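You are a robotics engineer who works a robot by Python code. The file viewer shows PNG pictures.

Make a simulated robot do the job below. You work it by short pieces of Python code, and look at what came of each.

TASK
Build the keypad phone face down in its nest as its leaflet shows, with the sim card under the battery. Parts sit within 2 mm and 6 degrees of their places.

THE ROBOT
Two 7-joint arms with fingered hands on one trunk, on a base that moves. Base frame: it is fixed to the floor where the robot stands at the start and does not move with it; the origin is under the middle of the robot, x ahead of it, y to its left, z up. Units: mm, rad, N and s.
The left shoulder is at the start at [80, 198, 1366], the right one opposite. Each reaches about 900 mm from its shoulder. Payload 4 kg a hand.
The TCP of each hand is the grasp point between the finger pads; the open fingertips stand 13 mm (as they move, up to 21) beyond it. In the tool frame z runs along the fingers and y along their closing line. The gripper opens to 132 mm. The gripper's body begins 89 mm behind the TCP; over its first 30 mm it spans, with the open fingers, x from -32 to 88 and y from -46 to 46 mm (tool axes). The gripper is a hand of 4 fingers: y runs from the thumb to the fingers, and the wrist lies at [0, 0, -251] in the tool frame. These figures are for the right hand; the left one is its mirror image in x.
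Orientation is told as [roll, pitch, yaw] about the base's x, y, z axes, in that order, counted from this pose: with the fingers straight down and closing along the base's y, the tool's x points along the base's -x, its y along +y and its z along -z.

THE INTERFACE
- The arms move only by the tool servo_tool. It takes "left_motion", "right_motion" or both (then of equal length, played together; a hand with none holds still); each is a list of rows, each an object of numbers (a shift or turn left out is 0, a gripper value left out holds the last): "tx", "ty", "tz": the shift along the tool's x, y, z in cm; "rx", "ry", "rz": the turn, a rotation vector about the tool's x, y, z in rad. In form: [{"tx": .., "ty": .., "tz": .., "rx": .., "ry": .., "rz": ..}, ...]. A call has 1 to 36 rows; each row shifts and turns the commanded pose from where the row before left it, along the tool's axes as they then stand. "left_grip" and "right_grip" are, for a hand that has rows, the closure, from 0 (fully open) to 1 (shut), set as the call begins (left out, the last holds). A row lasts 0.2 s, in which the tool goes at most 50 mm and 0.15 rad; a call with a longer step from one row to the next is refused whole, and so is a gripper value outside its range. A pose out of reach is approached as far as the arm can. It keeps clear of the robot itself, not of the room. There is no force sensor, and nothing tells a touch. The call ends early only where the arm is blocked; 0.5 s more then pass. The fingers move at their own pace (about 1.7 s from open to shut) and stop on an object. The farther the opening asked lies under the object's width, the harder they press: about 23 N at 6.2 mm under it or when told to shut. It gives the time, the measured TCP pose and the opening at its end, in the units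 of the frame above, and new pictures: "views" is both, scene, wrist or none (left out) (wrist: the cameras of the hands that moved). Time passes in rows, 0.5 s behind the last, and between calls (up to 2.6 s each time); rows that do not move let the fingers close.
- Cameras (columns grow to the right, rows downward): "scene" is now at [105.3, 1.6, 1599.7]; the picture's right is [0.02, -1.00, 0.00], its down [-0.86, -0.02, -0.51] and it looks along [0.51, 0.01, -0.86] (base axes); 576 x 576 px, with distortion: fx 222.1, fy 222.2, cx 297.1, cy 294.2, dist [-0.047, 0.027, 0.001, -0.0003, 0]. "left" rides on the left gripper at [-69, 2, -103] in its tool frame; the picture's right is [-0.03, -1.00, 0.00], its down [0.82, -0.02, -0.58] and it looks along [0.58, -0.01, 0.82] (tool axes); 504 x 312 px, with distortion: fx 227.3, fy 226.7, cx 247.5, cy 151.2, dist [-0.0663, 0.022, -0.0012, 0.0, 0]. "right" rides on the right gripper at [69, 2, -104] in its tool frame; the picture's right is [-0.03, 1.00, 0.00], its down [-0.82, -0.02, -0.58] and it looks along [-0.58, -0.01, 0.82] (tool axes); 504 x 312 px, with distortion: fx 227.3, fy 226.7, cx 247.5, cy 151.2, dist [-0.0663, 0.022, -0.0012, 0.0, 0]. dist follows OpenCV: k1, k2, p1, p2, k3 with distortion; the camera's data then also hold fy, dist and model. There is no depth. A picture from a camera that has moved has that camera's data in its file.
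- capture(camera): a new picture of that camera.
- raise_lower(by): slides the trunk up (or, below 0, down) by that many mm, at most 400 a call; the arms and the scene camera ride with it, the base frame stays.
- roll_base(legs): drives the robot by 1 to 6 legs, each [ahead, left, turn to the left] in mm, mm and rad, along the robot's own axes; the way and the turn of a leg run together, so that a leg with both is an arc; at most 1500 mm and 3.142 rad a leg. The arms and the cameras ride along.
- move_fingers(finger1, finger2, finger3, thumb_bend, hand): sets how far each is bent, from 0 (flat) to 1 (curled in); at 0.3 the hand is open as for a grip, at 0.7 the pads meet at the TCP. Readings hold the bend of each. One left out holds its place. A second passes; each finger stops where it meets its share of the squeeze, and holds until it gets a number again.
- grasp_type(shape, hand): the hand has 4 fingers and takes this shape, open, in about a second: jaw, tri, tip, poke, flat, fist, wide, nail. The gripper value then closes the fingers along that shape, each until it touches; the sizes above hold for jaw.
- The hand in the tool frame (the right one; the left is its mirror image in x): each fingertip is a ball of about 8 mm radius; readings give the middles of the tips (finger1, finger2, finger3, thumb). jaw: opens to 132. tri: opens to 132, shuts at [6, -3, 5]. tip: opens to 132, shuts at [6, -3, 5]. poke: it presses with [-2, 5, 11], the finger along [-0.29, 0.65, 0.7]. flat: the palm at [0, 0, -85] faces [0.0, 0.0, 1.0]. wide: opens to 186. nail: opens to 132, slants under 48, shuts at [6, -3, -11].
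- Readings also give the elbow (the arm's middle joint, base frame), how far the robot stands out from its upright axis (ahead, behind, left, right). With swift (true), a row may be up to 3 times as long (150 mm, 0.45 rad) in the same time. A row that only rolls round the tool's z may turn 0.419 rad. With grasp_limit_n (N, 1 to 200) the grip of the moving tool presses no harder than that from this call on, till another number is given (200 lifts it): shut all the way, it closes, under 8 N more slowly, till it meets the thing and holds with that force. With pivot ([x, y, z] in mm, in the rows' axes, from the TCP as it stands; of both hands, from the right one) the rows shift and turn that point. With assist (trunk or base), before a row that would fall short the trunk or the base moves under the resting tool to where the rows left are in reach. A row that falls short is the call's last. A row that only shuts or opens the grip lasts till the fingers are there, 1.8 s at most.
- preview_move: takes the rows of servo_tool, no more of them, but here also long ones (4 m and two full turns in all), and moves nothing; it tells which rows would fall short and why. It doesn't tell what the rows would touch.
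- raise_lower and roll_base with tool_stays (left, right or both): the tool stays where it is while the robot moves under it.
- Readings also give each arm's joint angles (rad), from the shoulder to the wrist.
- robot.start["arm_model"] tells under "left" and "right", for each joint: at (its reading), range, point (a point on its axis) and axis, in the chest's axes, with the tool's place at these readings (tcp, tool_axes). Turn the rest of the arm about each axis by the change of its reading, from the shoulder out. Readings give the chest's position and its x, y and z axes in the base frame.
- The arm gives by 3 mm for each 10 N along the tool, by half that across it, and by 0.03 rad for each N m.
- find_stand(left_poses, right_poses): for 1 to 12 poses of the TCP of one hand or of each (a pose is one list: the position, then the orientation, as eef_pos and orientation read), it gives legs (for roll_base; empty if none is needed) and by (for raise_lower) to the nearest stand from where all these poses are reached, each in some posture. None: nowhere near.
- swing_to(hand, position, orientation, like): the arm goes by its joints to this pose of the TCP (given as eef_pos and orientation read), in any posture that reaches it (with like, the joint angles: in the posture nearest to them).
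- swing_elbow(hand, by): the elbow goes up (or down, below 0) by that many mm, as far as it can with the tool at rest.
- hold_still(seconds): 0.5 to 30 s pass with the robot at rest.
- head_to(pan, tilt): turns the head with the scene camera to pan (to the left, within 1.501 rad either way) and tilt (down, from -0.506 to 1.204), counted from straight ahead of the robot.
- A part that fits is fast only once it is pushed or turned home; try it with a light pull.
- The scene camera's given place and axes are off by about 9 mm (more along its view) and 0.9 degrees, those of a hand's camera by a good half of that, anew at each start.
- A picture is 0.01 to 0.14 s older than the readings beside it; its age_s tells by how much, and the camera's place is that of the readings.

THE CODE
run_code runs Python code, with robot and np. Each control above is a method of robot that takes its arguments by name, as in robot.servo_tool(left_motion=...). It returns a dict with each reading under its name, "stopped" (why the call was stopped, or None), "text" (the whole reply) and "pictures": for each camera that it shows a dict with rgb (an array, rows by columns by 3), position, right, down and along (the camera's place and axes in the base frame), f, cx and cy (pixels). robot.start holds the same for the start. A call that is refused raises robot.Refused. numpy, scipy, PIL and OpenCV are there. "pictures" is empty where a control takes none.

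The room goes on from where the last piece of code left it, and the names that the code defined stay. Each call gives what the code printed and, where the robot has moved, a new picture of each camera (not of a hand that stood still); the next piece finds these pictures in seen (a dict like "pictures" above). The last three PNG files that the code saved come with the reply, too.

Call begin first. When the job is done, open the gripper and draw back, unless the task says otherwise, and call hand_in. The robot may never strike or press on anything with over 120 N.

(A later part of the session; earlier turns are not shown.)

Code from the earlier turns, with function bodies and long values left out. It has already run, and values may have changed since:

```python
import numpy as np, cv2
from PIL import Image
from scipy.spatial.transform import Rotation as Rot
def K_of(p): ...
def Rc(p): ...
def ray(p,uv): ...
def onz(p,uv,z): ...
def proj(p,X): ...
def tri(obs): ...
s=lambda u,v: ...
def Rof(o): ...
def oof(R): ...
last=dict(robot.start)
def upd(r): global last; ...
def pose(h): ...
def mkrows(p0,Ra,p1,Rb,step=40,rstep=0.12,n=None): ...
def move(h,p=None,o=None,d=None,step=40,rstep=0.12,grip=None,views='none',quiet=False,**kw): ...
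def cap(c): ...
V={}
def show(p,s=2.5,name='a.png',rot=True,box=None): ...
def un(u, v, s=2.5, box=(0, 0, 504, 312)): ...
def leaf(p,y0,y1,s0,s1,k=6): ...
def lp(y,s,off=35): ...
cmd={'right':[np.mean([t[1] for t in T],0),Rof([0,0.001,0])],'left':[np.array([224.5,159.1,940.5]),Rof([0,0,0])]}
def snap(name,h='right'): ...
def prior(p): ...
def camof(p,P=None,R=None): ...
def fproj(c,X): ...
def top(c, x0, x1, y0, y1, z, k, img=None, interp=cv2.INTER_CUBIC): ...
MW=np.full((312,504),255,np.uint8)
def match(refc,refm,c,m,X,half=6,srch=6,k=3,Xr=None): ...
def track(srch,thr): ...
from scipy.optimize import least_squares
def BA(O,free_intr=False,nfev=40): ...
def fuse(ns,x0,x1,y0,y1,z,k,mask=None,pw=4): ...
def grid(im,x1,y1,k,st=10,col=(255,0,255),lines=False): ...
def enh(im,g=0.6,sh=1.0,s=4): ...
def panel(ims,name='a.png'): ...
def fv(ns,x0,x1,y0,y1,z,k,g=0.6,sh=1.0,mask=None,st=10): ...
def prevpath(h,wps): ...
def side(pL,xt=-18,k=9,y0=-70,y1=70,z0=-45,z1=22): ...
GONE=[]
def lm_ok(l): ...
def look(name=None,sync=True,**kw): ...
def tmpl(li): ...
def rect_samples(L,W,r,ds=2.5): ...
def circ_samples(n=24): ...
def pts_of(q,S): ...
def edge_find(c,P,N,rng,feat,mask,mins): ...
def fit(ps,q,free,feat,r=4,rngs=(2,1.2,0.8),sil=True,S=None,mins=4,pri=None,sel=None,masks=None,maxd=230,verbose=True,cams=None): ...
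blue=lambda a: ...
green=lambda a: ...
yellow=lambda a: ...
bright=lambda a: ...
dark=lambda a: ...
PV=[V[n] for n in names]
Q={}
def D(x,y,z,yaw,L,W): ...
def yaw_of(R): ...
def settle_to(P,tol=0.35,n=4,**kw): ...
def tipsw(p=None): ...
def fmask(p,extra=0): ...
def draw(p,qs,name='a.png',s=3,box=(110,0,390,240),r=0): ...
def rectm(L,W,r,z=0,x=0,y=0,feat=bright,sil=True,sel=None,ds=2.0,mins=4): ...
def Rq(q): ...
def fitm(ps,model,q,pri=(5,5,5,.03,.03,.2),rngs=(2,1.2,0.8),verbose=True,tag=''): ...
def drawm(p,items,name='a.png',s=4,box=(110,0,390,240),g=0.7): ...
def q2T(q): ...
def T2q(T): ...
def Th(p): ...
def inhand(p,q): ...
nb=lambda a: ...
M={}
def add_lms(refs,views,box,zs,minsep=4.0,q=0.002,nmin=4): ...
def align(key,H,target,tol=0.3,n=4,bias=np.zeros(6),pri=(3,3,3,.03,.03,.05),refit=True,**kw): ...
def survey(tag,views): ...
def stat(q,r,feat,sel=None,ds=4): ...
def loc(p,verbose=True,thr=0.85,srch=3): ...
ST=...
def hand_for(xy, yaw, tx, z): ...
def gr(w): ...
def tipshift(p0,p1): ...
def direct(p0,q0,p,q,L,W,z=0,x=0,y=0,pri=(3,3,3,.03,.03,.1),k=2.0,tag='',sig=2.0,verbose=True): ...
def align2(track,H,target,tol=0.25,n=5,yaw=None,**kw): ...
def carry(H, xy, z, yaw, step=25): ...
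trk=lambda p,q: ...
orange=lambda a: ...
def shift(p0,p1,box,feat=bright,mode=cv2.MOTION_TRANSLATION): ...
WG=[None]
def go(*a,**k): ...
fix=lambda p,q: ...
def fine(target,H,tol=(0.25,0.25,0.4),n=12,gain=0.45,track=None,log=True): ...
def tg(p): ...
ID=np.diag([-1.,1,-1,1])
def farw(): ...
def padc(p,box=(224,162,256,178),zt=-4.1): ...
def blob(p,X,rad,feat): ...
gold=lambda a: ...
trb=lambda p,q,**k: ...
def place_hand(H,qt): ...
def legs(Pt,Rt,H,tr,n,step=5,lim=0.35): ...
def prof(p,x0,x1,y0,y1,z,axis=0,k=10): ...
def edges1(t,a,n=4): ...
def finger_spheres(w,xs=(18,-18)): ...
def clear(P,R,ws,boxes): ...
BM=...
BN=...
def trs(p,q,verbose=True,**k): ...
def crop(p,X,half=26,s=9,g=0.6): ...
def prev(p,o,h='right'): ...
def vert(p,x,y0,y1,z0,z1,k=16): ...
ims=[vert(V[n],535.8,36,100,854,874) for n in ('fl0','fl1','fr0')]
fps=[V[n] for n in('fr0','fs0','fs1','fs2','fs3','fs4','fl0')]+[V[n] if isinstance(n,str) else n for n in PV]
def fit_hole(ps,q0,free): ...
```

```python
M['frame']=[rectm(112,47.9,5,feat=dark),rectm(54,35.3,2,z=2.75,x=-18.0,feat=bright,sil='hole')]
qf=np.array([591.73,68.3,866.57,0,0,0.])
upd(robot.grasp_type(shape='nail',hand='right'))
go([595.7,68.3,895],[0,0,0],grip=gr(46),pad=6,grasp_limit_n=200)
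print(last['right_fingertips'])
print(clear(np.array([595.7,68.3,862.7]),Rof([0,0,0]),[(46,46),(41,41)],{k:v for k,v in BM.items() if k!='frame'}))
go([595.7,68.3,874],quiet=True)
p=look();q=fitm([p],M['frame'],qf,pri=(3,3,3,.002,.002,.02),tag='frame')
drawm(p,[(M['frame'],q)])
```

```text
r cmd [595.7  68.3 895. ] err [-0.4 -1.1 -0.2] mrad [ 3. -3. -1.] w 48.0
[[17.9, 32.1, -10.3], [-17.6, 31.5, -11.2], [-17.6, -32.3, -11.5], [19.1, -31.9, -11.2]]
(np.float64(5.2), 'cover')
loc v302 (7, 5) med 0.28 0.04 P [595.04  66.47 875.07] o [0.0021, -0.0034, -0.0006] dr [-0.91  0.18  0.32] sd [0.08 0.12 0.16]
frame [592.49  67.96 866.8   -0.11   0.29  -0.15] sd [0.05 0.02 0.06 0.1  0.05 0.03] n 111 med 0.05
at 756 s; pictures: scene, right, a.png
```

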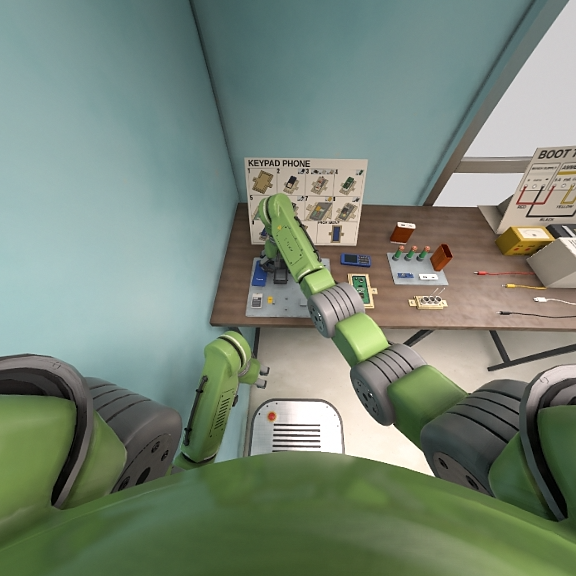

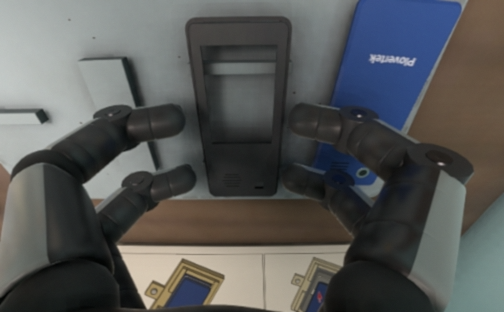

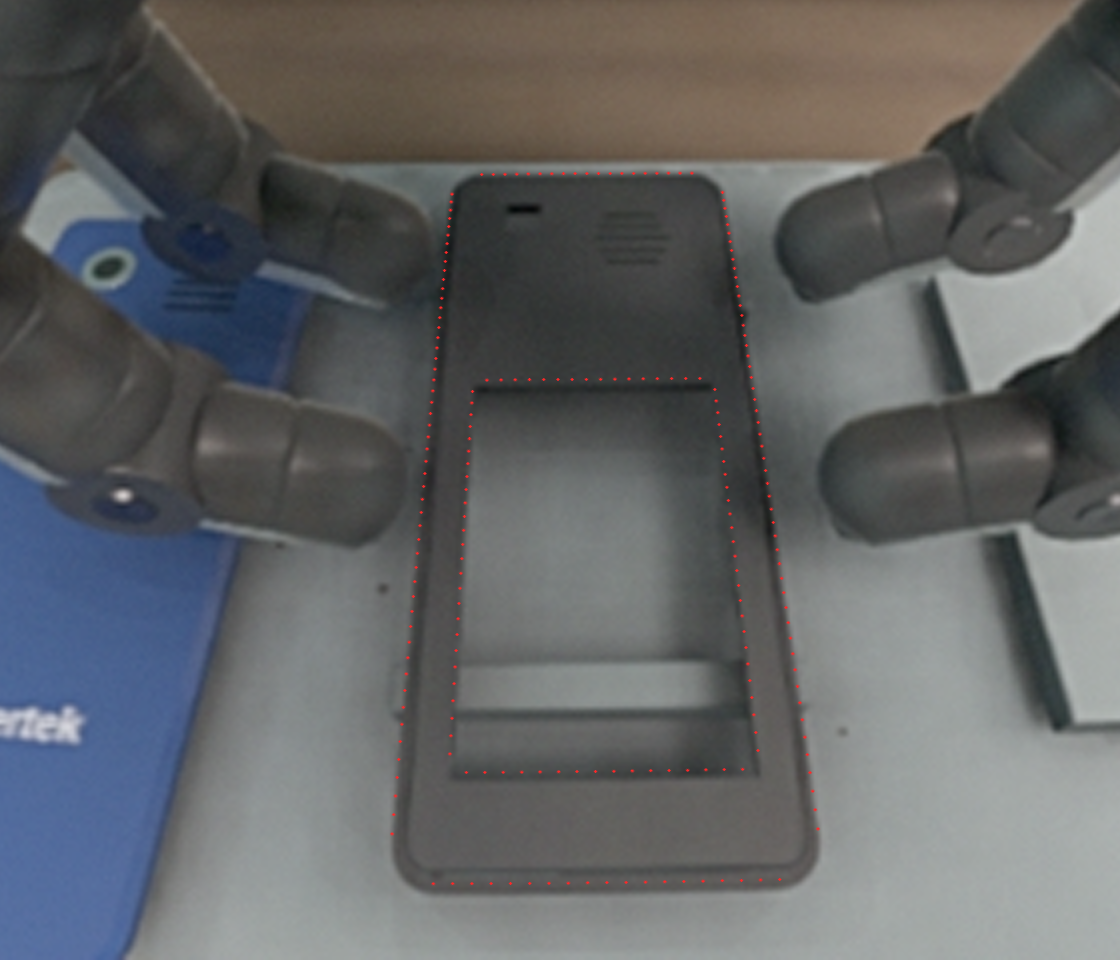

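```python
def fit_line(ps,P,N,feat,ok_fn=None,mins=3,rng=1.5,fixz=False,maxd=220,tag=''):
    # straight horizontal edge: offset along N and height
    P=np.array(P,float);N=np.tile(np.array(N,float),(len(P),1));x=np.zeros(2)
    for r_ in(rng,1.0,0.7):
        Pc=P+N*x[0]+[0,0,x[1]];ob=[]
        for p in ps:
            c=camof(p);t,ok=edge_find(c,Pc,N,r_,feat,MW if p['shape']=='wide' else fmask(p),mins);v=c['position']-Pc;d=np.linalg.norm(v,axis=1);ok&=d<maxd
            s=(v*N).sum(1)/v[:,2]
            if ok_fn: ok&=ok_fn(s)
            if ok.sum()>=3: ob.append((p['name'],np.median(s[ok]),np.median(t[ok]),np.median(d[ok])))
        s=np.array([o[1] for o in ob]);t=np.array([o[2] for o in ob]);w=150/np.array([o[3] for o in ob])
        # true edge at (a,h): apparent offset t = a - h*s
        f=lambda y:np.r_[(t-(y[0]-y[1]*s))*w/0.15,(x[1]+y[1])/(0.001 if fixz else 3)]
        sol=least_squares(f,[0,0],loss='cauchy');x=x+sol.x
    X=(P+N*x[0]+[0,0,x[1]]).mean(0)
    print(tag,X,'sd',np.sqrt(np.diag(np.linalg.pinv(sol.jac.T@sol.jac))),[(o[0],round(float(o[1]),2),round(float(e),2)) for o,e in zip(ob,t-(sol.x[0]-sol.x[1]*s))]);return X
ly=lambda x,z,y0=56,y1=80:[(x,y,z) for y in np.arange(y0,y1,2.)]
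lx=lambda y,z,x0,x1:[(x,y,z) for x in np.arange(x0,x1,2.)]
fps2=fps+[V['fl1']]
fit_line(fps2,ly(647.7,866.57),(1,0,0),dark,tag='far')
fit_line(fps2,ly(535.75,863.9,62,75),(-1,0,0),dark,lambda s:s>0.03,tag='near bottom')
fit_line(fps2,ly(538,868.1),(-1,0,0),bright,tag='near top',mins=2)
fit_line(fps2,ly(546.8,868.3),(-1,0,0),bright,lambda s:s>-0.03,tag='open near')
fit_line(fps2,ly(601,868.3),(-1,0,0),bright,tag='open far top',mins=2)
fit_line(fps2,lx(85.8,868.3,567,598),(0,1,0),bright,lambda s:s>-0.03,tag='open left')
fit_line(fps2,lx(50.8,868.3,567,598),(0,-1,0),bright,lambda s:s>-0.03,tag='open right')
fit_line(fps2,lx(92.3,866.5,567,610),(0,1,0),dark,lambda s:s<0.03,tag='left')
fit_line(fps2,lx(44.3,866.5,567,610),(0,-1,0),dark,lambda s:s<0.03,tag='right')
```

```text
far [647.28  67.   867.09] sd [0.54 0.72] [('fs1', -0.87, 0.01), ('fs2', -0.59, -0.02), ('fs3', -0.84, -0.01), ('fs4', -0.85, -0.25), ('c8', -0.77, -0.13), ('c9', -0.77, 0.05), ('d1', -0.94, 0.25), ('d8', -0.63, 0.11)]
near bottom [535.77  68.   864.36] sd [0.08 0.1 ] [('fr0', 0.43, 0.16), ('fs0', 0.41, -0.07), ('fs1', 0.06, 0.05), ('fs4', 0.03, -0.02), ('fl0', 1.48, -0.0), ('c0', 0.76, 0.09), ('c1', 0.51, 0.1), ('c2', 0.5, -0.04), ('c3', 0.5, -0.02), ('d0', 0.34, -0.02), ('d1', 0.19, -0.04), ('d7', 0.27, 0.05), ('e0', 0.28, -0.13), ('e4', 0.44, -0.03), ('e7', 0.97, -0.05)]
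near top [538.02  67.   868.29] sd [0.07 0.1 ] [('fr0', 0.45, 0.33), ('fs0', 0.44, 0.1), ('fs1', 0.08, -0.07), ('fs3', 0.05, -0.0), ('fs4', 0.05, -0.13), ('fl0', 1.61, -0.04), ('c0', 0.8, 0.1), ('c1', 0.54, 0.09), ('c2', 0.53, 0.17), ('c3', 0.53, 0.35), ('c8', 0.04, -0.03), ('c9', 0.03, -0.08), ('d0', 0.36, 0.1), ('d1', 0.21, -0.04), ('d7', 0.3, -0.21), ('d8', -0.11, 0.18), ('d9', -0.28, 0.28), ('d10', -0.41, -0.11), ('e4', 0.47, -0.14), ('e7', 1.02, -0.13)]
open near [547.13  67.   868.22] sd [0.17 0.15] [('fr0', 0.52, -0.08), ('c2', 0.59, -0.02), ('d0', 0.42, -0.18), ('d1', 0.27, 0.15), ('d7', 0.36, 0.08), ('e0', 0.35, 0.1), ('e4', 0.51, -0.15), ('fl1', 1.52, 0.02)]
open far top [601.49  67.   868.02] sd [0.13 0.13] [('fr0', 0.89, 0.09), ('fs0', 0.89, 0.01), ('fs1', 0.54, 0.11), ('fs2', 0.25, 0.13), ('fs3', 0.51, 0.04), ('fs4', 0.52, 0.03), ('c1', 0.98, -0.3), ('c2', 0.97, -0.18), ('c3', 0.97, -0.3), ('c8', 0.47, -0.2), ('c9', 0.46, -0.1), ('d0', 0.79, -0.15), ('d1', 0.64, 0.03), ('d7', 0.73, -0.16), ('d8', 0.32, 0.12), ('fl1', 2.42, 0.08)]
open left [582.    85.84 868.74] sd [0.1  0.61] [('fs4', 0.23, -0.03), ('c0', -0.0, -0.06), ('c1', 0.28, 0.01), ('c9', -0.0, 0.02), ('d0', -0.01, -0.02), ('d1', 0.08, 0.07)]
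open right [582.    50.66 869.21] sd [0.15 0.3 ] [('fs3', 0.2, 0.0), ('c3', 0.54, 0.03), ('c7', 1.0, -0.07), ('c8', 0.38, 0.01), ('d7', 0.41, -0.05), ('d8', 0.47, 0.01), ('d10', 0.81, 0.06), ('e0', 0.41, -0.02)]
left [588.    92.27 866.49] sd [0.1  0.21] [('fr0', -0.13, 0.04), ('fs0', -0.14, -0.02), ('fs1', -0.14, -0.01), ('fs2', -0.14, 0.21), ('fs3', -0.5, -0.03), ('fl0', -0.33, -0.12), ('c0', -0.05, -0.15), ('c2', -0.25, 0.08), ('c3', -0.82, -0.04), ('c8', -0.65, 0.01), ('c9', -0.05, 0.06), ('d0', -0.06, -0.1), ('d7', -0.68, -0.11), ('d8', -0.74, 0.01), ('d9', -0.41, 0.05), ('d10', -1.08, 0.62)]
right [588.    44.39 866.64] sd [0.15 0.46] [('fr0', -0.2, -0.08), ('fs0', -0.2, 0.01), ('fs1', -0.21, -0.01), ('fs2', -0.21, -0.31), ('fs4', -0.53, -0.0), ('fl0', -0.43, 0.18), ('c0', -0.28, -0.05), ('c1', -0.56, -0.06), ('c2', -0.08, 0.1), ('c9', -0.28, 0.01), ('d0', -0.26, 0.01), ('d1', -0.35, 0.03)]
at 756 s; pictures: none, as the robot has not moved
```

```python
def linem(P,N,feat,sil=False,mins=3): P=np.array(P,float);return dict(P=P,N=np.tile(np.array(N,float),(len(P),1)),feat=feat,sil=sil,mins=mins)
M['frame']=[rectm(112,47.9,5,feat=dark,sel=lambda S:S[:,2]>-0.5),linem(ly(-55.97,-2.2,-16,16.1),(-1,0,0),dark),linem(ly(-53.7,1.7,-14,14.1),(-1,0,0),bright),
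 rectm(54.3,35.0,2,z=1.7,x=-17.45,feat=bright,sil='hole',sel=lambda S:S[:,2]<0.5),linem(ly(9.7,1.7,-14,14.1),(-1,0,0),bright)]
qf=np.array([591.73,68.32,866.55,0,0,0.])
for n in('fs0','fs1','fs2','v302'): fitm([V[n]],M['frame'],qf,pri=(3,3,3,.002,.002,.02),tag=n)
def trf(p,q,verbose=True,pri=(3,3,3,.01,.01,.03)): return fitm([p],M['frame'],q,pri=pri,rngs=(1.5,.9,.7),tag='frame',verbose=verbose)
def tgt(p,z): 
    q=trf(p,qf,False,(3,3,3,.002,.002,.02));print('  frame',q[:3],np.degrees(q[5]));return [q[0]+3,q[1],z+(q[2]-866.55)*0.6]
p,_,_=fine(lambda p:tgt(p,868),ID,tol=(1,.4,.7),n=4)
p,_,_=fine(lambda p:tgt(p,862.3),ID,tol=(1,.3,.25),n=8)
q=trf(p,qf);drawm(p,[(M['frame'],q)]);print(inhand(p,q)[:3,3])
```

```text
fs0 [591.83  68.27 866.39   0.02  -0.21   0.02] sd [0.07 0.02 0.1  0.1  0.06 0.04] n 158 med 0.08
fs1 [591.73  68.31 866.42   0.01  -0.09   0.  ] sd [0.03 0.02 0.07 0.1  0.06 0.03] n 168 med 0.05
fs2 [591.7   68.56 866.23   0.08  -0.03  -0.03] sd [0.05 0.02 0.1  0.11 0.08 0.04] n 120 med 0.06
v302 [591.56  67.99 867.03  -0.08  -0.24  -0.1 ] sd [0.02 0.02 0.05 0.1  0.05 0.03] n 153 med 0.05
  frame [591.56  68.01 867.04] -0.08351135206536113
0 err [-0.48  1.53 -6.77]  48.1
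  frame [591.71  68.45 866.42] -0.07733808776099596
1 err [-0.91  0.78 -0.7 ] cmd [ 0.    1.3  -5.76] got [ 0.58  1.18 -6.45] 48.1
  frame [591.53  68.03 867.03] -0.08093273380762256
2 err [-0.92  0.02 -1.06] cmd [-0.41  0.35 -0.31] got [-0.17  0.35  0.73] 48.1
  frame [591.64  68.34 866.62] -0.08506308741331262
3 err [-0.96  0.23 -0.07] cmd [-0.41  0.   -0.48] got [ 0.15  0.09 -1.24] 48.1
part [595.59  68.1  868.11] [ 0.13 -0.19 -0.02] hand [595.59  68.1  868.11] nlm (8, 5)
  frame [591.63  68.33 866.63] -0.09038910989714892
0 err [-0.96  0.23 -5.76]  48.1
  frame [591.68  68.41 866.36] -0.07597050590250068
1 err [ 0.24 -0.18 -0.99] cmd [-0.43  0.1  -4.9 ] got [-1.15  0.48 -4.94] 48.1
  frame [591.53  67.93 867.09] -0.09301052400725061
2 err [ 0.16  0.06 -0.4 ] cmd [ 0.    0.   -0.44] got [-0.07 -0.72 -0.15] 48.1
  frame [591.53  67.94 867.06] -0.09344329979923358
3 err [ 0.18  0.03 -0.47] cmd [ 0.    0.   -0.18] got [-0.03  0.04  0.06] 48.1
  frame [591.53  67.93 867.05] -0.10148460871757496
4 err [ 0.19  0.03 -0.47] cmd [ 0.    0.   -0.21] got [-0.01 -0.01 -0.02] 48.1
  frame [591.53  67.92 867.06] -0.09459684249241937
5 err [ 0.18  0.03 -0.48] cmd [ 0.    0.   -0.21] got [ 0.01 -0.    0.03] 48.1
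  frame [591.64  68.37 866.57] -0.07115790612770652
6 err [0.17 0.24 0.66] cmd [ 0.    0.   -0.22] got [ 0.13  0.23 -1.44] 48.1
  frame [591.64  68.36 866.53] -0.07546055771706432
7 err [0.16 0.24 0.63] cmd [0.   0.11 0.3 ] got [ 0.01 -0.    0.01] 48.1
part [594.49  68.12 861.66] [ 0.14 -0.19 -0.03] hand [594.49  68.12 861.66] nlm (6, 5)
frame [591.65  68.38 866.45  -0.29  -0.47  -0.07] sd [0.02 0.02 0.05 0.16 0.05 0.03] n 141 med 0.06
[ 2.82  0.26 -4.8 ]
at 765 s; pictures: scene, right, a.png
```

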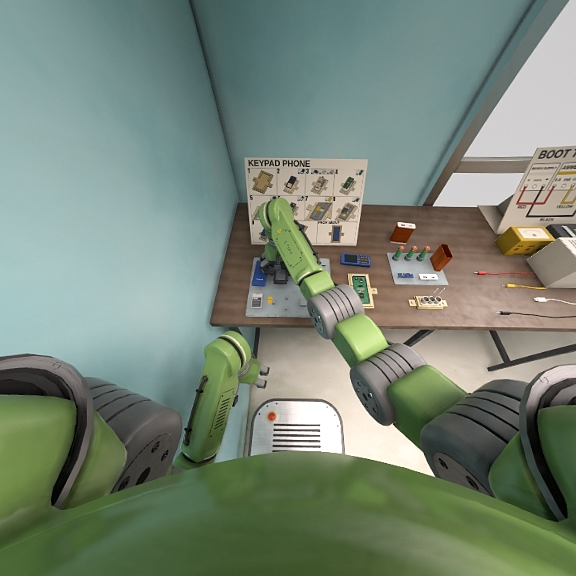

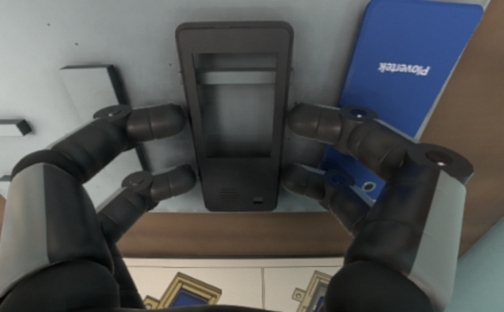

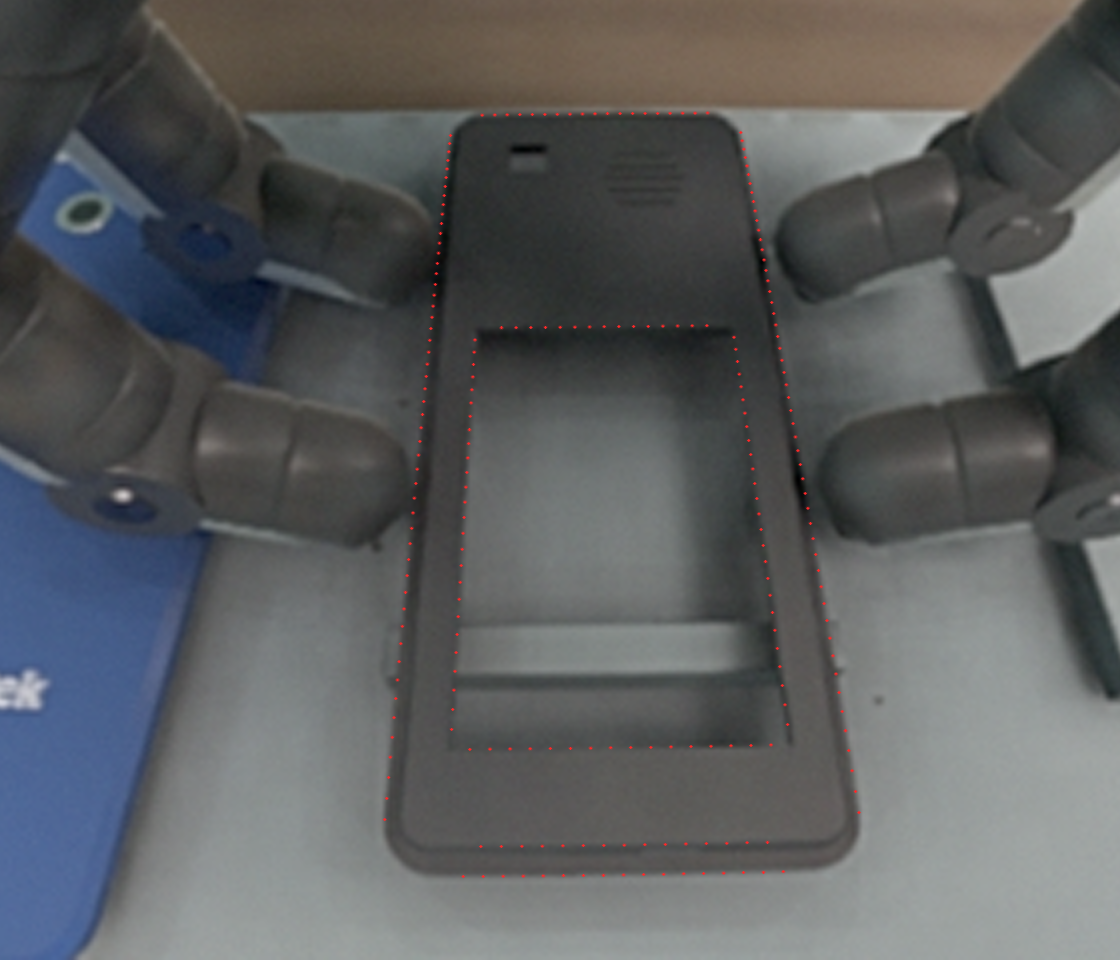

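```python
go(d=[0,0,0],grip=gr(42.5),pad=4,grasp_limit_n=200);print(last['right_fingertips'])
p=look();q=trf(p,qf)
go(d=[0,0,0],grip=gr(38.3),pad=8,grasp_limit_n=2);print(last['right_fingertips'])
p=look();q=trf(p,q);H=inhand(p,q);print(H[:3,3]);drawm(p,[(M['frame'],q)])
```

```text
r cmd [594.49  68.12 861.66] err [-0.49  1.18 -0.16] mrad [ 1.  0. -0.] w 42.9
[[18.4, 30.2, -11.0], [-17.8, 30.3, -11.5], [-17.3, -29.9, -10.7], [19.6, -30.1, -11.3]]
loc v315 (7, 5) med 0.71 0.14 P [594.62  68.42 861.37] o [0.0023, -0.0033, -0.0004] dr [ 0.59  0.06 -0.42] sd [0.11 0.22 0.29]
frame [591.8   68.15 866.14  -0.51  -0.38   0.31] sd [0.02 0.02 0.05 0.15 0.05 0.03] n 128 med 0.05
r cmd [594.62  68.42 861.37] err [-0.72  0.88  0.43] mrad [ 2. -1.  0.] w 41.0
[[18.2, 29.1, -11.6], [-17.3, 28.6, -11.2], [-18.1, -28.8, -11.2], [19.5, -29.0, -10.7]]
loc v316 (6, 5) med 0.47 0.09 P [594.44  68.01 862.17] o [0.0032, -0.0041, -0.0] dr [ 0.47 -0.41  0.05] sd [0.1  0.13 0.18]
frame [591.75  68.33 866.54  -0.02  -0.25  -0.48] sd [0.02 0.02 0.05 0.14 0.05 0.03] n 124 med 0.04
[ 2.68  0.33 -4.38]
at 769 s; pictures: scene, right, a.png
```

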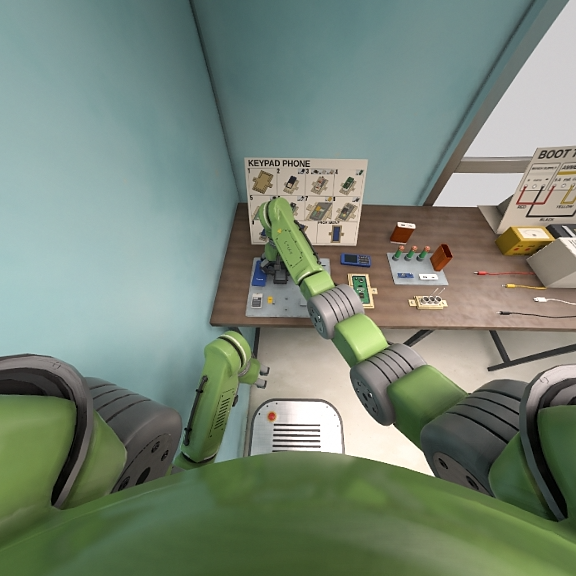

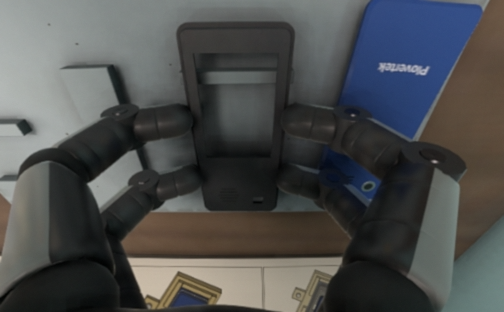

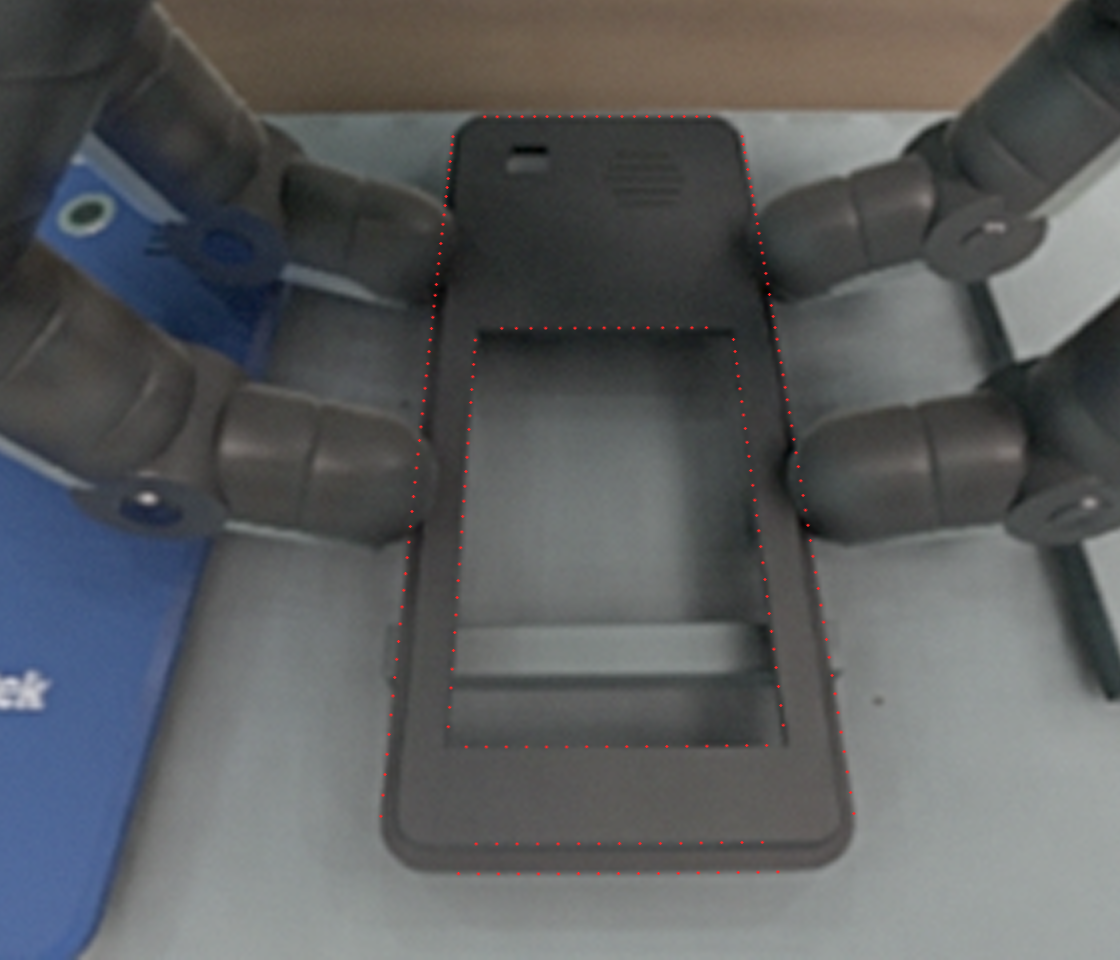

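```python
WG[0]=41.0
def chk(H,tr,tag=''):
    p=snap('t');p['est']=prior(p);q=tr(p,T2q(Th(p)@H),verbose=False);H=inhand(p,q)
    print(tag,H[:3,3],np.degrees(Rot.from_matrix(np.diag([-1,1,-1.])@H[:3,:3]).as_rotvec()),last['right_width']);return H,p,q
H,p,q=chk(H,trf,'before')
go(d=[0,0,3.5],step=1.5,quiet=True);H,p,q=chk(H,trf,'lift')
for d in([0,-4,0],[0,4,0],[-4,0,0],[4,0,0]):
    go(d=d,step=4,quiet=True);H,p,q=chk(H,trf,str(d))
upd(robot.hold_still(seconds=3));H,p,q=chk(H,trf,'wait')
drawm(p,[(M['frame'],q)])
```

```text
before [ 2.68  0.33 -4.38] [-0.21 -0.   -0.49] 41.0
lift [ 2.63  0.38 -4.39] [-0.14  0.02 -0.47] 41.0
[0, -4, 0] [ 2.63  0.38 -4.44] [-0.16  0.07 -0.48] 41.0
[0, 4, 0] [ 2.62  0.38 -4.34] [-0.21 -0.01 -0.48] 41.0
[-4, 0, 0] [ 2.63  0.41 -4.36] [-0.48  0.15 -0.49] 41.0
[4, 0, 0] [ 2.62  0.36 -4.36] [-0.25  0.03 -0.5 ] 41.0
wait [ 2.62  0.37 -4.36] [-0.19  0.01 -0.48] 41.0
at 778 s; pictures: scene, right, a.png
```

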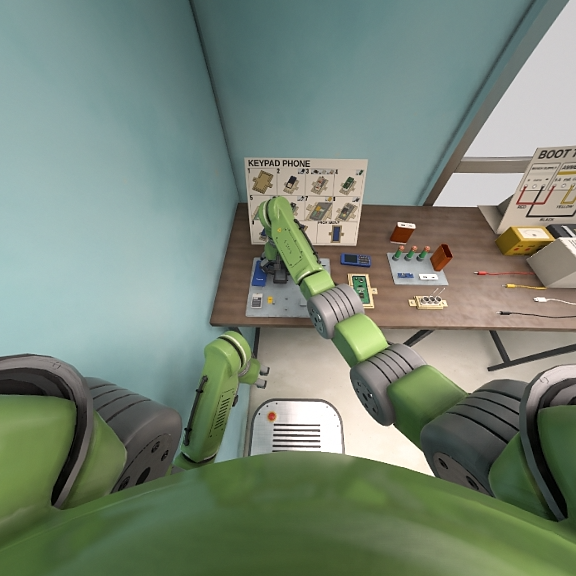

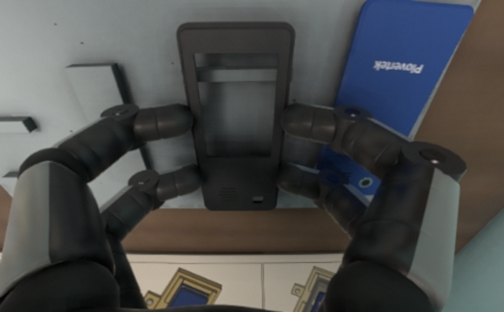

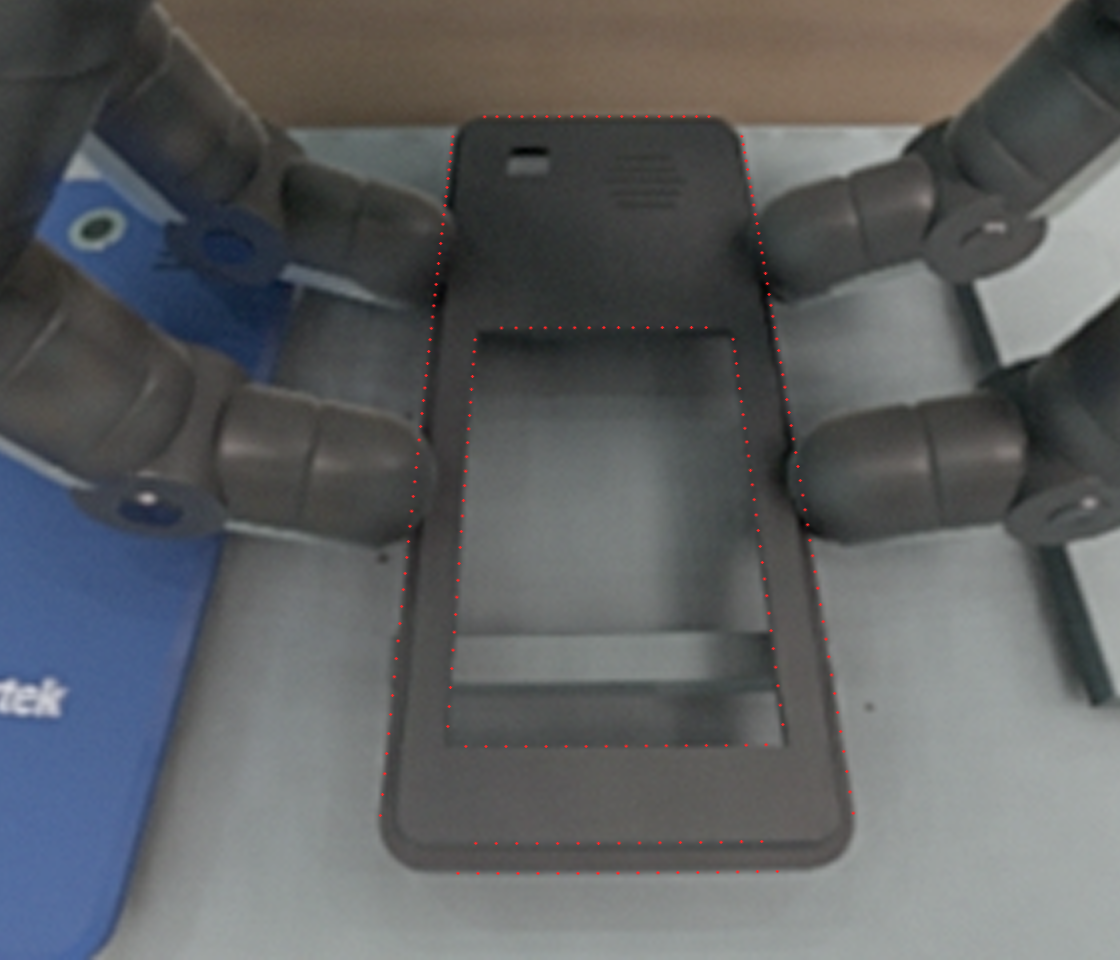

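```python
GONE.append((533,650,42,95,861))
H0=H.copy()
go(p=np.r_[cmd['right'][0][:2],875],step=3,quiet=True);H,p,q=chk(H0,trf,'up')
P0=cmd['right'][0].copy();P1=np.array([522.4,-212.8,875])
for i in range(1,7):
    go(P0+(P1-P0)*i/6,[0.002,-0.002,0.009*i/6],step=5,quiet=True);H,p,q=chk(H0,trf,'leg%d'%i)
    if abs(H[2,3]-H0[2,3])>1.0: print('changed');break
drawm(p,[(M['frame'],q)])
```

```text
up [ 2.59  0.38 -4.39] [-0.14  0.09 -0.5 ] 41.0
leg1 [ 2.6   0.4  -4.32] [-0.28  0.04 -0.5 ] 41.0
leg2 [ 2.62  0.34 -4.31] [-0.44  0.16 -0.62] 41.0
leg3 [ 2.62  0.4  -4.28] [-0.38  0.15 -0.54] 41.0
leg4 [ 2.6   0.43 -4.01] [-0.75 -0.22 -0.79] 41.0
leg5 [ 2.41  0.05 -3.44] [-0.4  -0.65 -0.28] 41.0
leg6 [ 2.61  0.42 -4.4 ] [-0.37  0.2  -0.58] 41.0
at 798 s; pictures: scene, right, a.png
```

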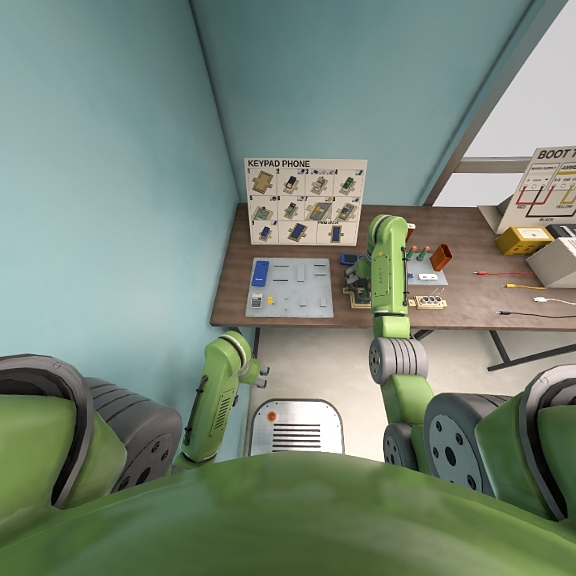

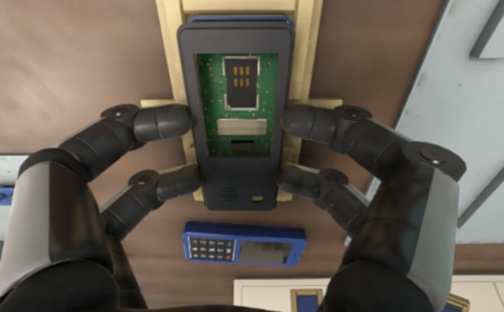

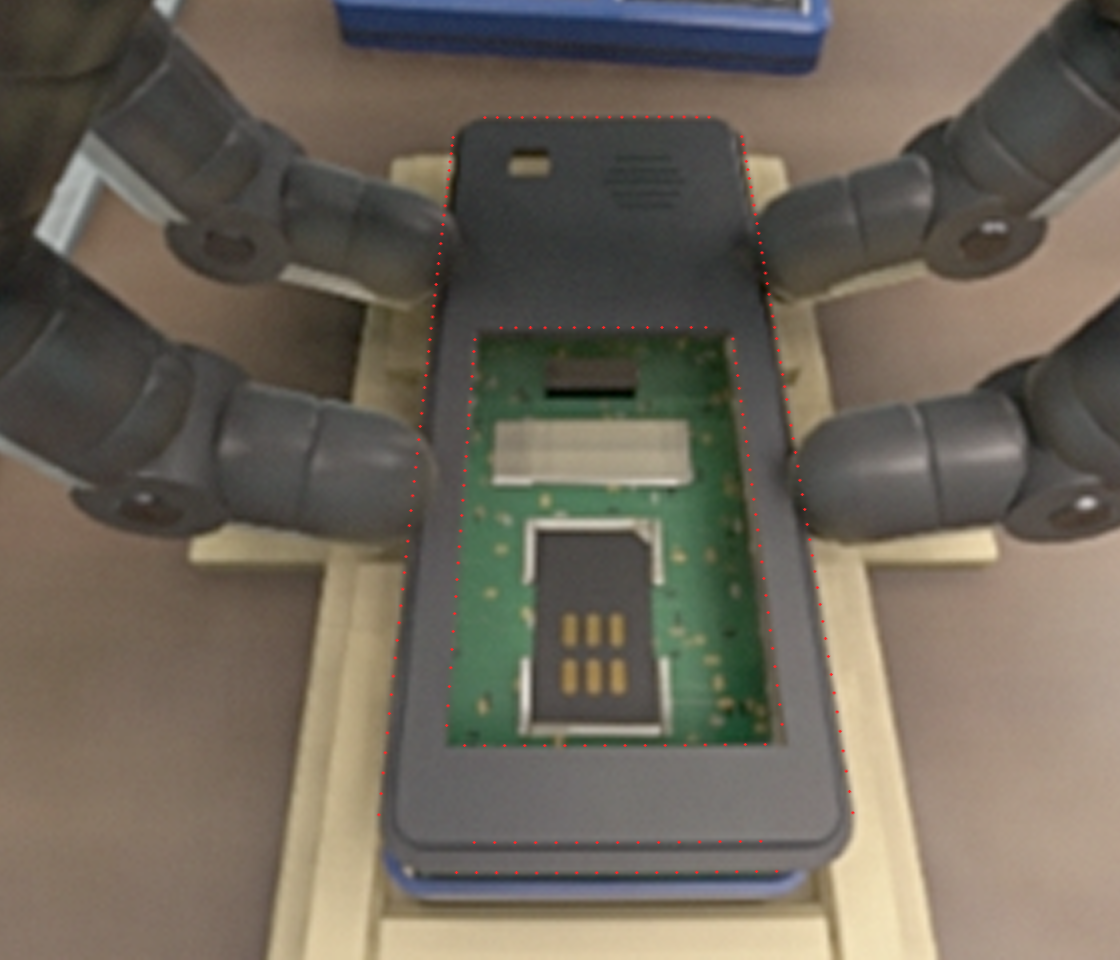

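```python
sps=[V['sp%d'%i] for i in range(5)]
print([(len(m['P']),m['P'].min(0),m['P'].max(0),m['sil']) for m in M['shell']])
qsh=fitm(sps,M['shell'],[519.75,-212.42,866.4,0,0,0],pri=(3,3,3,.002,.002,.02),tag='shell')
qbd=fitm(sps,M['board'],[519.65,-212.15,864.2,0,0,0],pri=(3,3,3,.002,.002,.02),tag='board')
for n in('sp0','sp3','sp4'):
    p=V[n];t,a=prof(p,458,472,-222,-203,866.4);print(n,camof(p)['position'],edges1(t,np.log(a.mean(1)+1)*100,5))
    t,a=prof(p,566,582,-222,-203,866.4);print('   far',edges1(t,np.log(a.mean(1)+1)*100,4))
    t,a=prof(p,508,530,-240,-185,866.4,axis=1);print('   y',edges1(t,(a[:,2]-a[:,0]),6))
GONE+= [(460,477,-240,-185,863.6),(529,580,-240,-185,863.6),(460,580,-240,-229,863.6),(460,580,-195.5,-185,863.6)]
p=look();q=trf(p,T2q(Th(p)@H0));print(T2q(Th(p)@H0))
```

```text
[(136, array([-55.9, -23.9,   0. ]), array([55.9, 23.9,  0. ]), True), (74, array([-51.25, -19.3 ,  -6.3 ]), array([-9.35, 19.3 , -6.3 ]), False), (64, array([ -0.55, -15.35,  -5.1 ]), array([38.75, 15.35, -5.1 ]), False)]
shell [ 519.67 -212.3   867.21   -0.1     0.65    0.09] sd [0.03 0.01 0.04 0.09 0.05 0.02] n 631 med 0.21
board [ 519.18 -212.52  866.41   -0.07    0.41   -0.33] sd [0.05 0.01 0.04 0.09 0.07 0.03] n 427 med 0.15
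sp0 [ 502.88 -206.97 1003.77] []
   far [(np.float64(576.1), np.float64(-41.5)), (np.float64(575.4), np.float64(-47.0)), (np.float64(574.6), np.float64(-37.0)), (np.float64(572.2), np.float64(40.5))]
   y [(np.float64(-188.0), np.float64(66.6)), (np.float64(-190.0), np.float64(-28.1)), (np.float64(-198.4), np.float64(-9.1)), (np.float64(-226.4), np.float64(9.1)), (np.float64(-234.6), np.float64(26.2)), (np.float64(-236.5), np.float64(-67.3))]
sp3 [ 452.8  -207.42 1003.89] [(np.float64(470.4), np.float64(39.9)), (np.float64(466.5), np.float64(-44.4)), (np.float64(465.0), np.float64(52.7)), (np.float64(463.6), np.float64(-66.5)), (np.float64(461.7), np.float64(76.5))]
   far [(np.float64(576.2), np.float64(-66.0)), (np.float64(575.3), np.float64(-70.7)), (np.float64(571.9), np.float64(39.9)), (np.float64(571.3), np.float64(38.3))]
   y [(np.float64(-188.0), np.float64(44.1)), (np.float64(-190.2), np.float64(-16.0)), (np.float64(-213.5), np.float64(-3.3)), (np.float64(-226.6), np.float64(4.1)), (np.float64(-234.5), np.float64(11.5)), (np.float64(-236.6), np.float64(-41.7))]
sp4 [ 423.77 -207.16 1004.48] [(np.float64(466.4), np.float64(-24.7)), (np.float64(465.7), np.float64(-22.3)), (np.float64(463.7), np.float64(-31.5)), (np.float64(461.8), np.float64(60.9)), (np.float64(461.3), np.float64(75.6))]
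   far [(np.float64(581.6), np.float64(31.1)), (np.float64(576.2), np.float64(-46.1)), (np.float64(575.1), np.float64(-54.2)), (np.float64(573.8), np.float64(-36.5))]
   y [(np.float64(-187.9), np.float64(22.9)), (np.float64(-190.1), np.float64(-5.8)), (np.float64(-230.0), np.float64(-3.3)), (np.float64(-230.5), np.float64(-3.7)), (np.float64(-234.5), np.float64(8.5)), (np.float64(-236.6), np.float64(-33.9))]
loc v317 (32, 62) med 0.36 0.11 P [ 523.87 -214.27  874.9 ] o [0.0026, -0.0023, 0.009] dr [0.96 0.53 0.13] sd [0.04 0.04 0.08]
frame [ 521.25 -213.87  879.32   -0.25    0.12   -0.05] sd [0.03 0.03 0.06 0.15 0.05 0.04] n 103 med 0.06
[ 521.24 -213.93  879.25   -0.     -0.      0.  ]
at 798 s; pictures: none, as the robot has not moved
```

```python
H=H0.copy()
p,q,_=fine([519.7,-212.3,873.8],H0,tol=(0.25,0.2,0.5),n=9)
q2=trf(p,q)
shellm=[rectm(112,48,5)]
drawm(p,[(M['frame'],q),(shellm,np.array([519.7,-212.3,866.4,0,0,0.001]))])
t,a=prof(p,456,470,-222,-203,866.4);print(edges1(t,np.log(a.mean(1)+1)*100,5))
```

```text
0 err [-1.54  1.63 -5.44]  41.0
1 err [ 0.54  0.23 -0.94] cmd [-1.31  1.39 -4.63] got [-2.08  1.41 -4.51] 41.0
2 err [ 0.65  0.29 -0.09] cmd [ 0.24  0.1  -0.42] got [-0.1  -0.07 -0.85] 41.0
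3 err [-0.18  0.34 -0.55] cmd [0.29 0.13 0.  ] got [ 0.82 -0.05  0.46] 41.0
4 err [-0.22  0.35 -0.53] cmd [-0.08  0.15 -0.25] got [ 0.04 -0.01 -0.02] 41.0
5 err [-0.05 -0.59  0.25] cmd [-0.1   0.16 -0.24] got [-0.17  0.95 -0.78] 41.0
6 err [-0.06 -0.6   0.21] cmd [ 0.   -0.27  0.  ] got [0.01 0.01 0.04] 41.0
7 err [ 0.01  0.47 -0.02] cmd [ 0.   -0.27  0.  ] got [-0.07 -1.07  0.23] 41.0
8 err [-0.    0.48 -0.07] cmd [0.   0.21 0.  ] got [ 0.01 -0.01  0.05] 41.0
part [ 519.7  -212.78  873.87] [-0.04 -0.1   0.05] hand [ 522.34 -213.12  869.52] nlm (27, 58)
frame [ 519.71 -212.75  873.9    -0.22    0.08   -0.05] sd [0.02 0.03 0.06 0.15 0.05 0.04] n 122 med 0.07
[(np.float64(467.1), np.float64(-62.3)), (np.float64(466.3), np.float64(73.6)), (np.float64(463.5), np.float64(-60.8)), (np.float64(461.8), np.float64(84.6)), (np.float64(456.2), np.float64(-1170.6))]
at 805 s; pictures: scene, right, a.png
```

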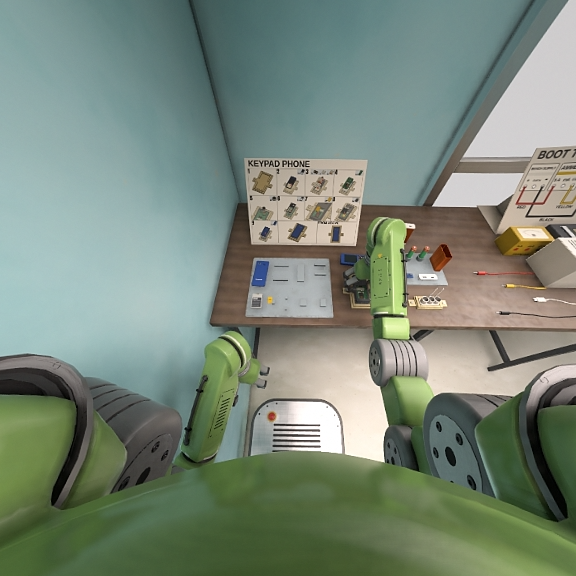

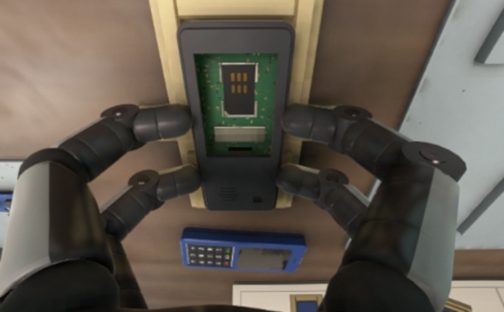

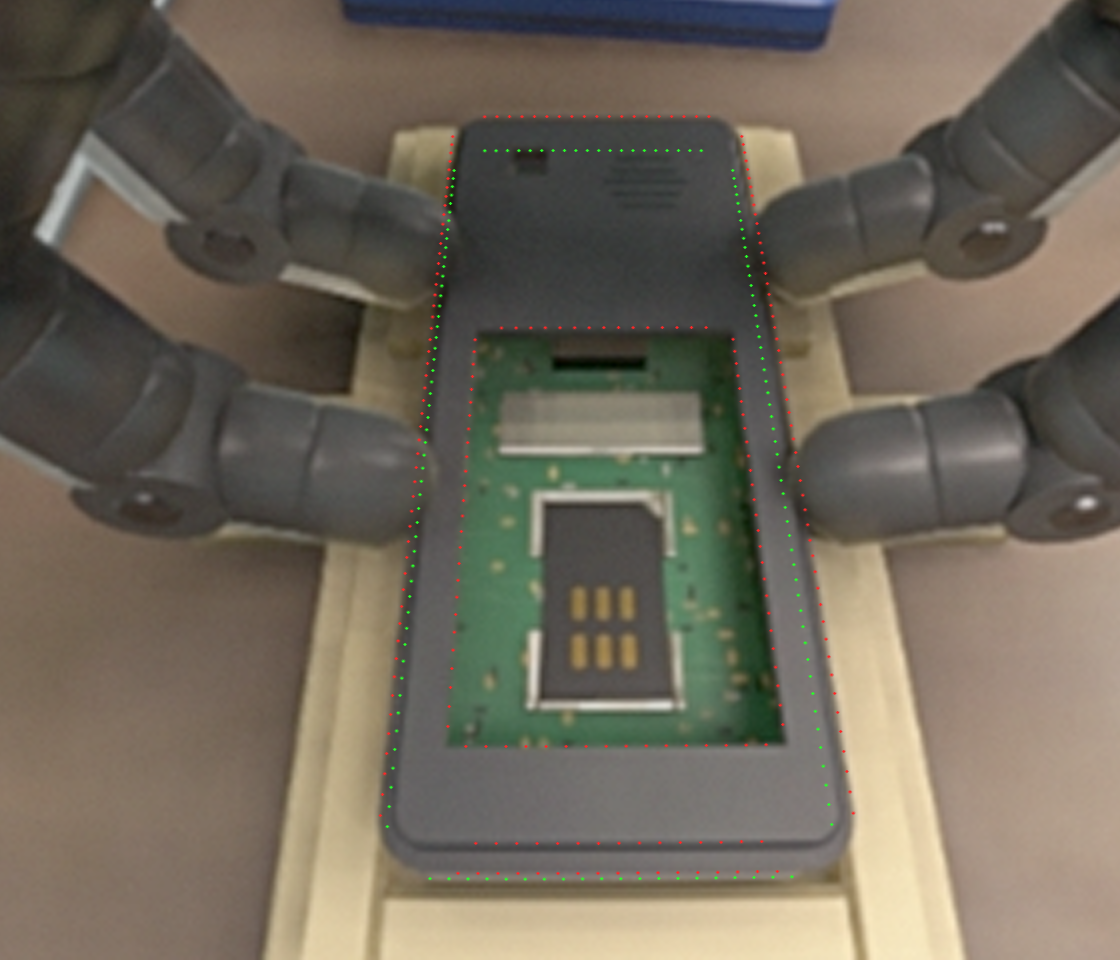

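```python
def now(H):
    p=look(verbose=False);return p,T2q(Th(p)@H)
def nudge(d=(0,0,0),r=(0,0,0)):
    P,R=cmd['right'];go(P+np.array(d,float),Rot.from_rotvec(r).as_matrix()@R,step=3,quiet=True)
T=np.array([519.7,-212.35,873.0])
for i,r in enumerate([(0.002,0,0),(0,0,0),(-0.002,0,0),(0,0,0),(-0.002,0,0),(0,0,0),(0.002,0,0),(0,0,0)]):
    p,q=now(H0);e=T-q[:3];print(i,e,np.degrees(q[3:]))
    if abs(e[0])<0.25 and abs(e[1])<0.22 and abs(e[2])<0.8: break
    nudge(e*0.4,r)
```

```text
0 [-0.    0.43 -0.87] [-0.04 -0.1   0.06]
1 [-0.87  0.47 -0.24] [-0.02 -0.09  0.05]
2 [-0.08  0.04 -0.41] [-0.05 -0.07  0.06]
at 807 s; pictures: scene
```

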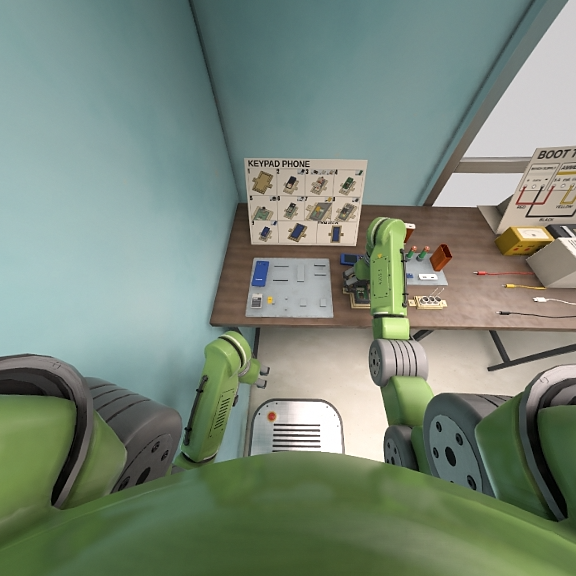

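```python
for i in range(4):
    nudge([e[0]*0.5,e[1]*0.4,-1.0])
    p,q=now(H0);q2=trf(p,q,False);e=T-q[:3];print(i,'by hand',q[:3],np.degrees(q[3:]),'seen',q2[:3],np.degrees(q2[3:]),last['right_width'],p['nlm'])
    if q[2]<870: break
drawm(p,[(M['frame'],q)])
```

```text
0 by hand [ 519.58 -212.45  872.37] [-0.02 -0.1   0.04] seen [ 519.63 -212.45  872.44] [-0.38  0.16 -0.11] 41.0 (24, 58)
1 by hand [ 519.47 -212.5   871.72] [-0.   -0.11  0.05] seen [ 519.44 -212.49  871.94] [-0.26  0.2  -0.1 ] 41.0 (24, 58)
2 by hand [ 520.14 -212.1   870.06] [ 0.01 -0.1   0.07] seen [ 520.14 -212.11  869.78] [-0.41 -0.24 -0.28] 41.0 (20, 59)
3 by hand [ 520.05 -212.11  869.59] [ 0.01 -0.11  0.08] seen [ 520.   -212.07  869.46] [-0.47 -0.34 -0.3 ] 41.0 (21, 59)
at 811 s; pictures: scene, right, a.png
```

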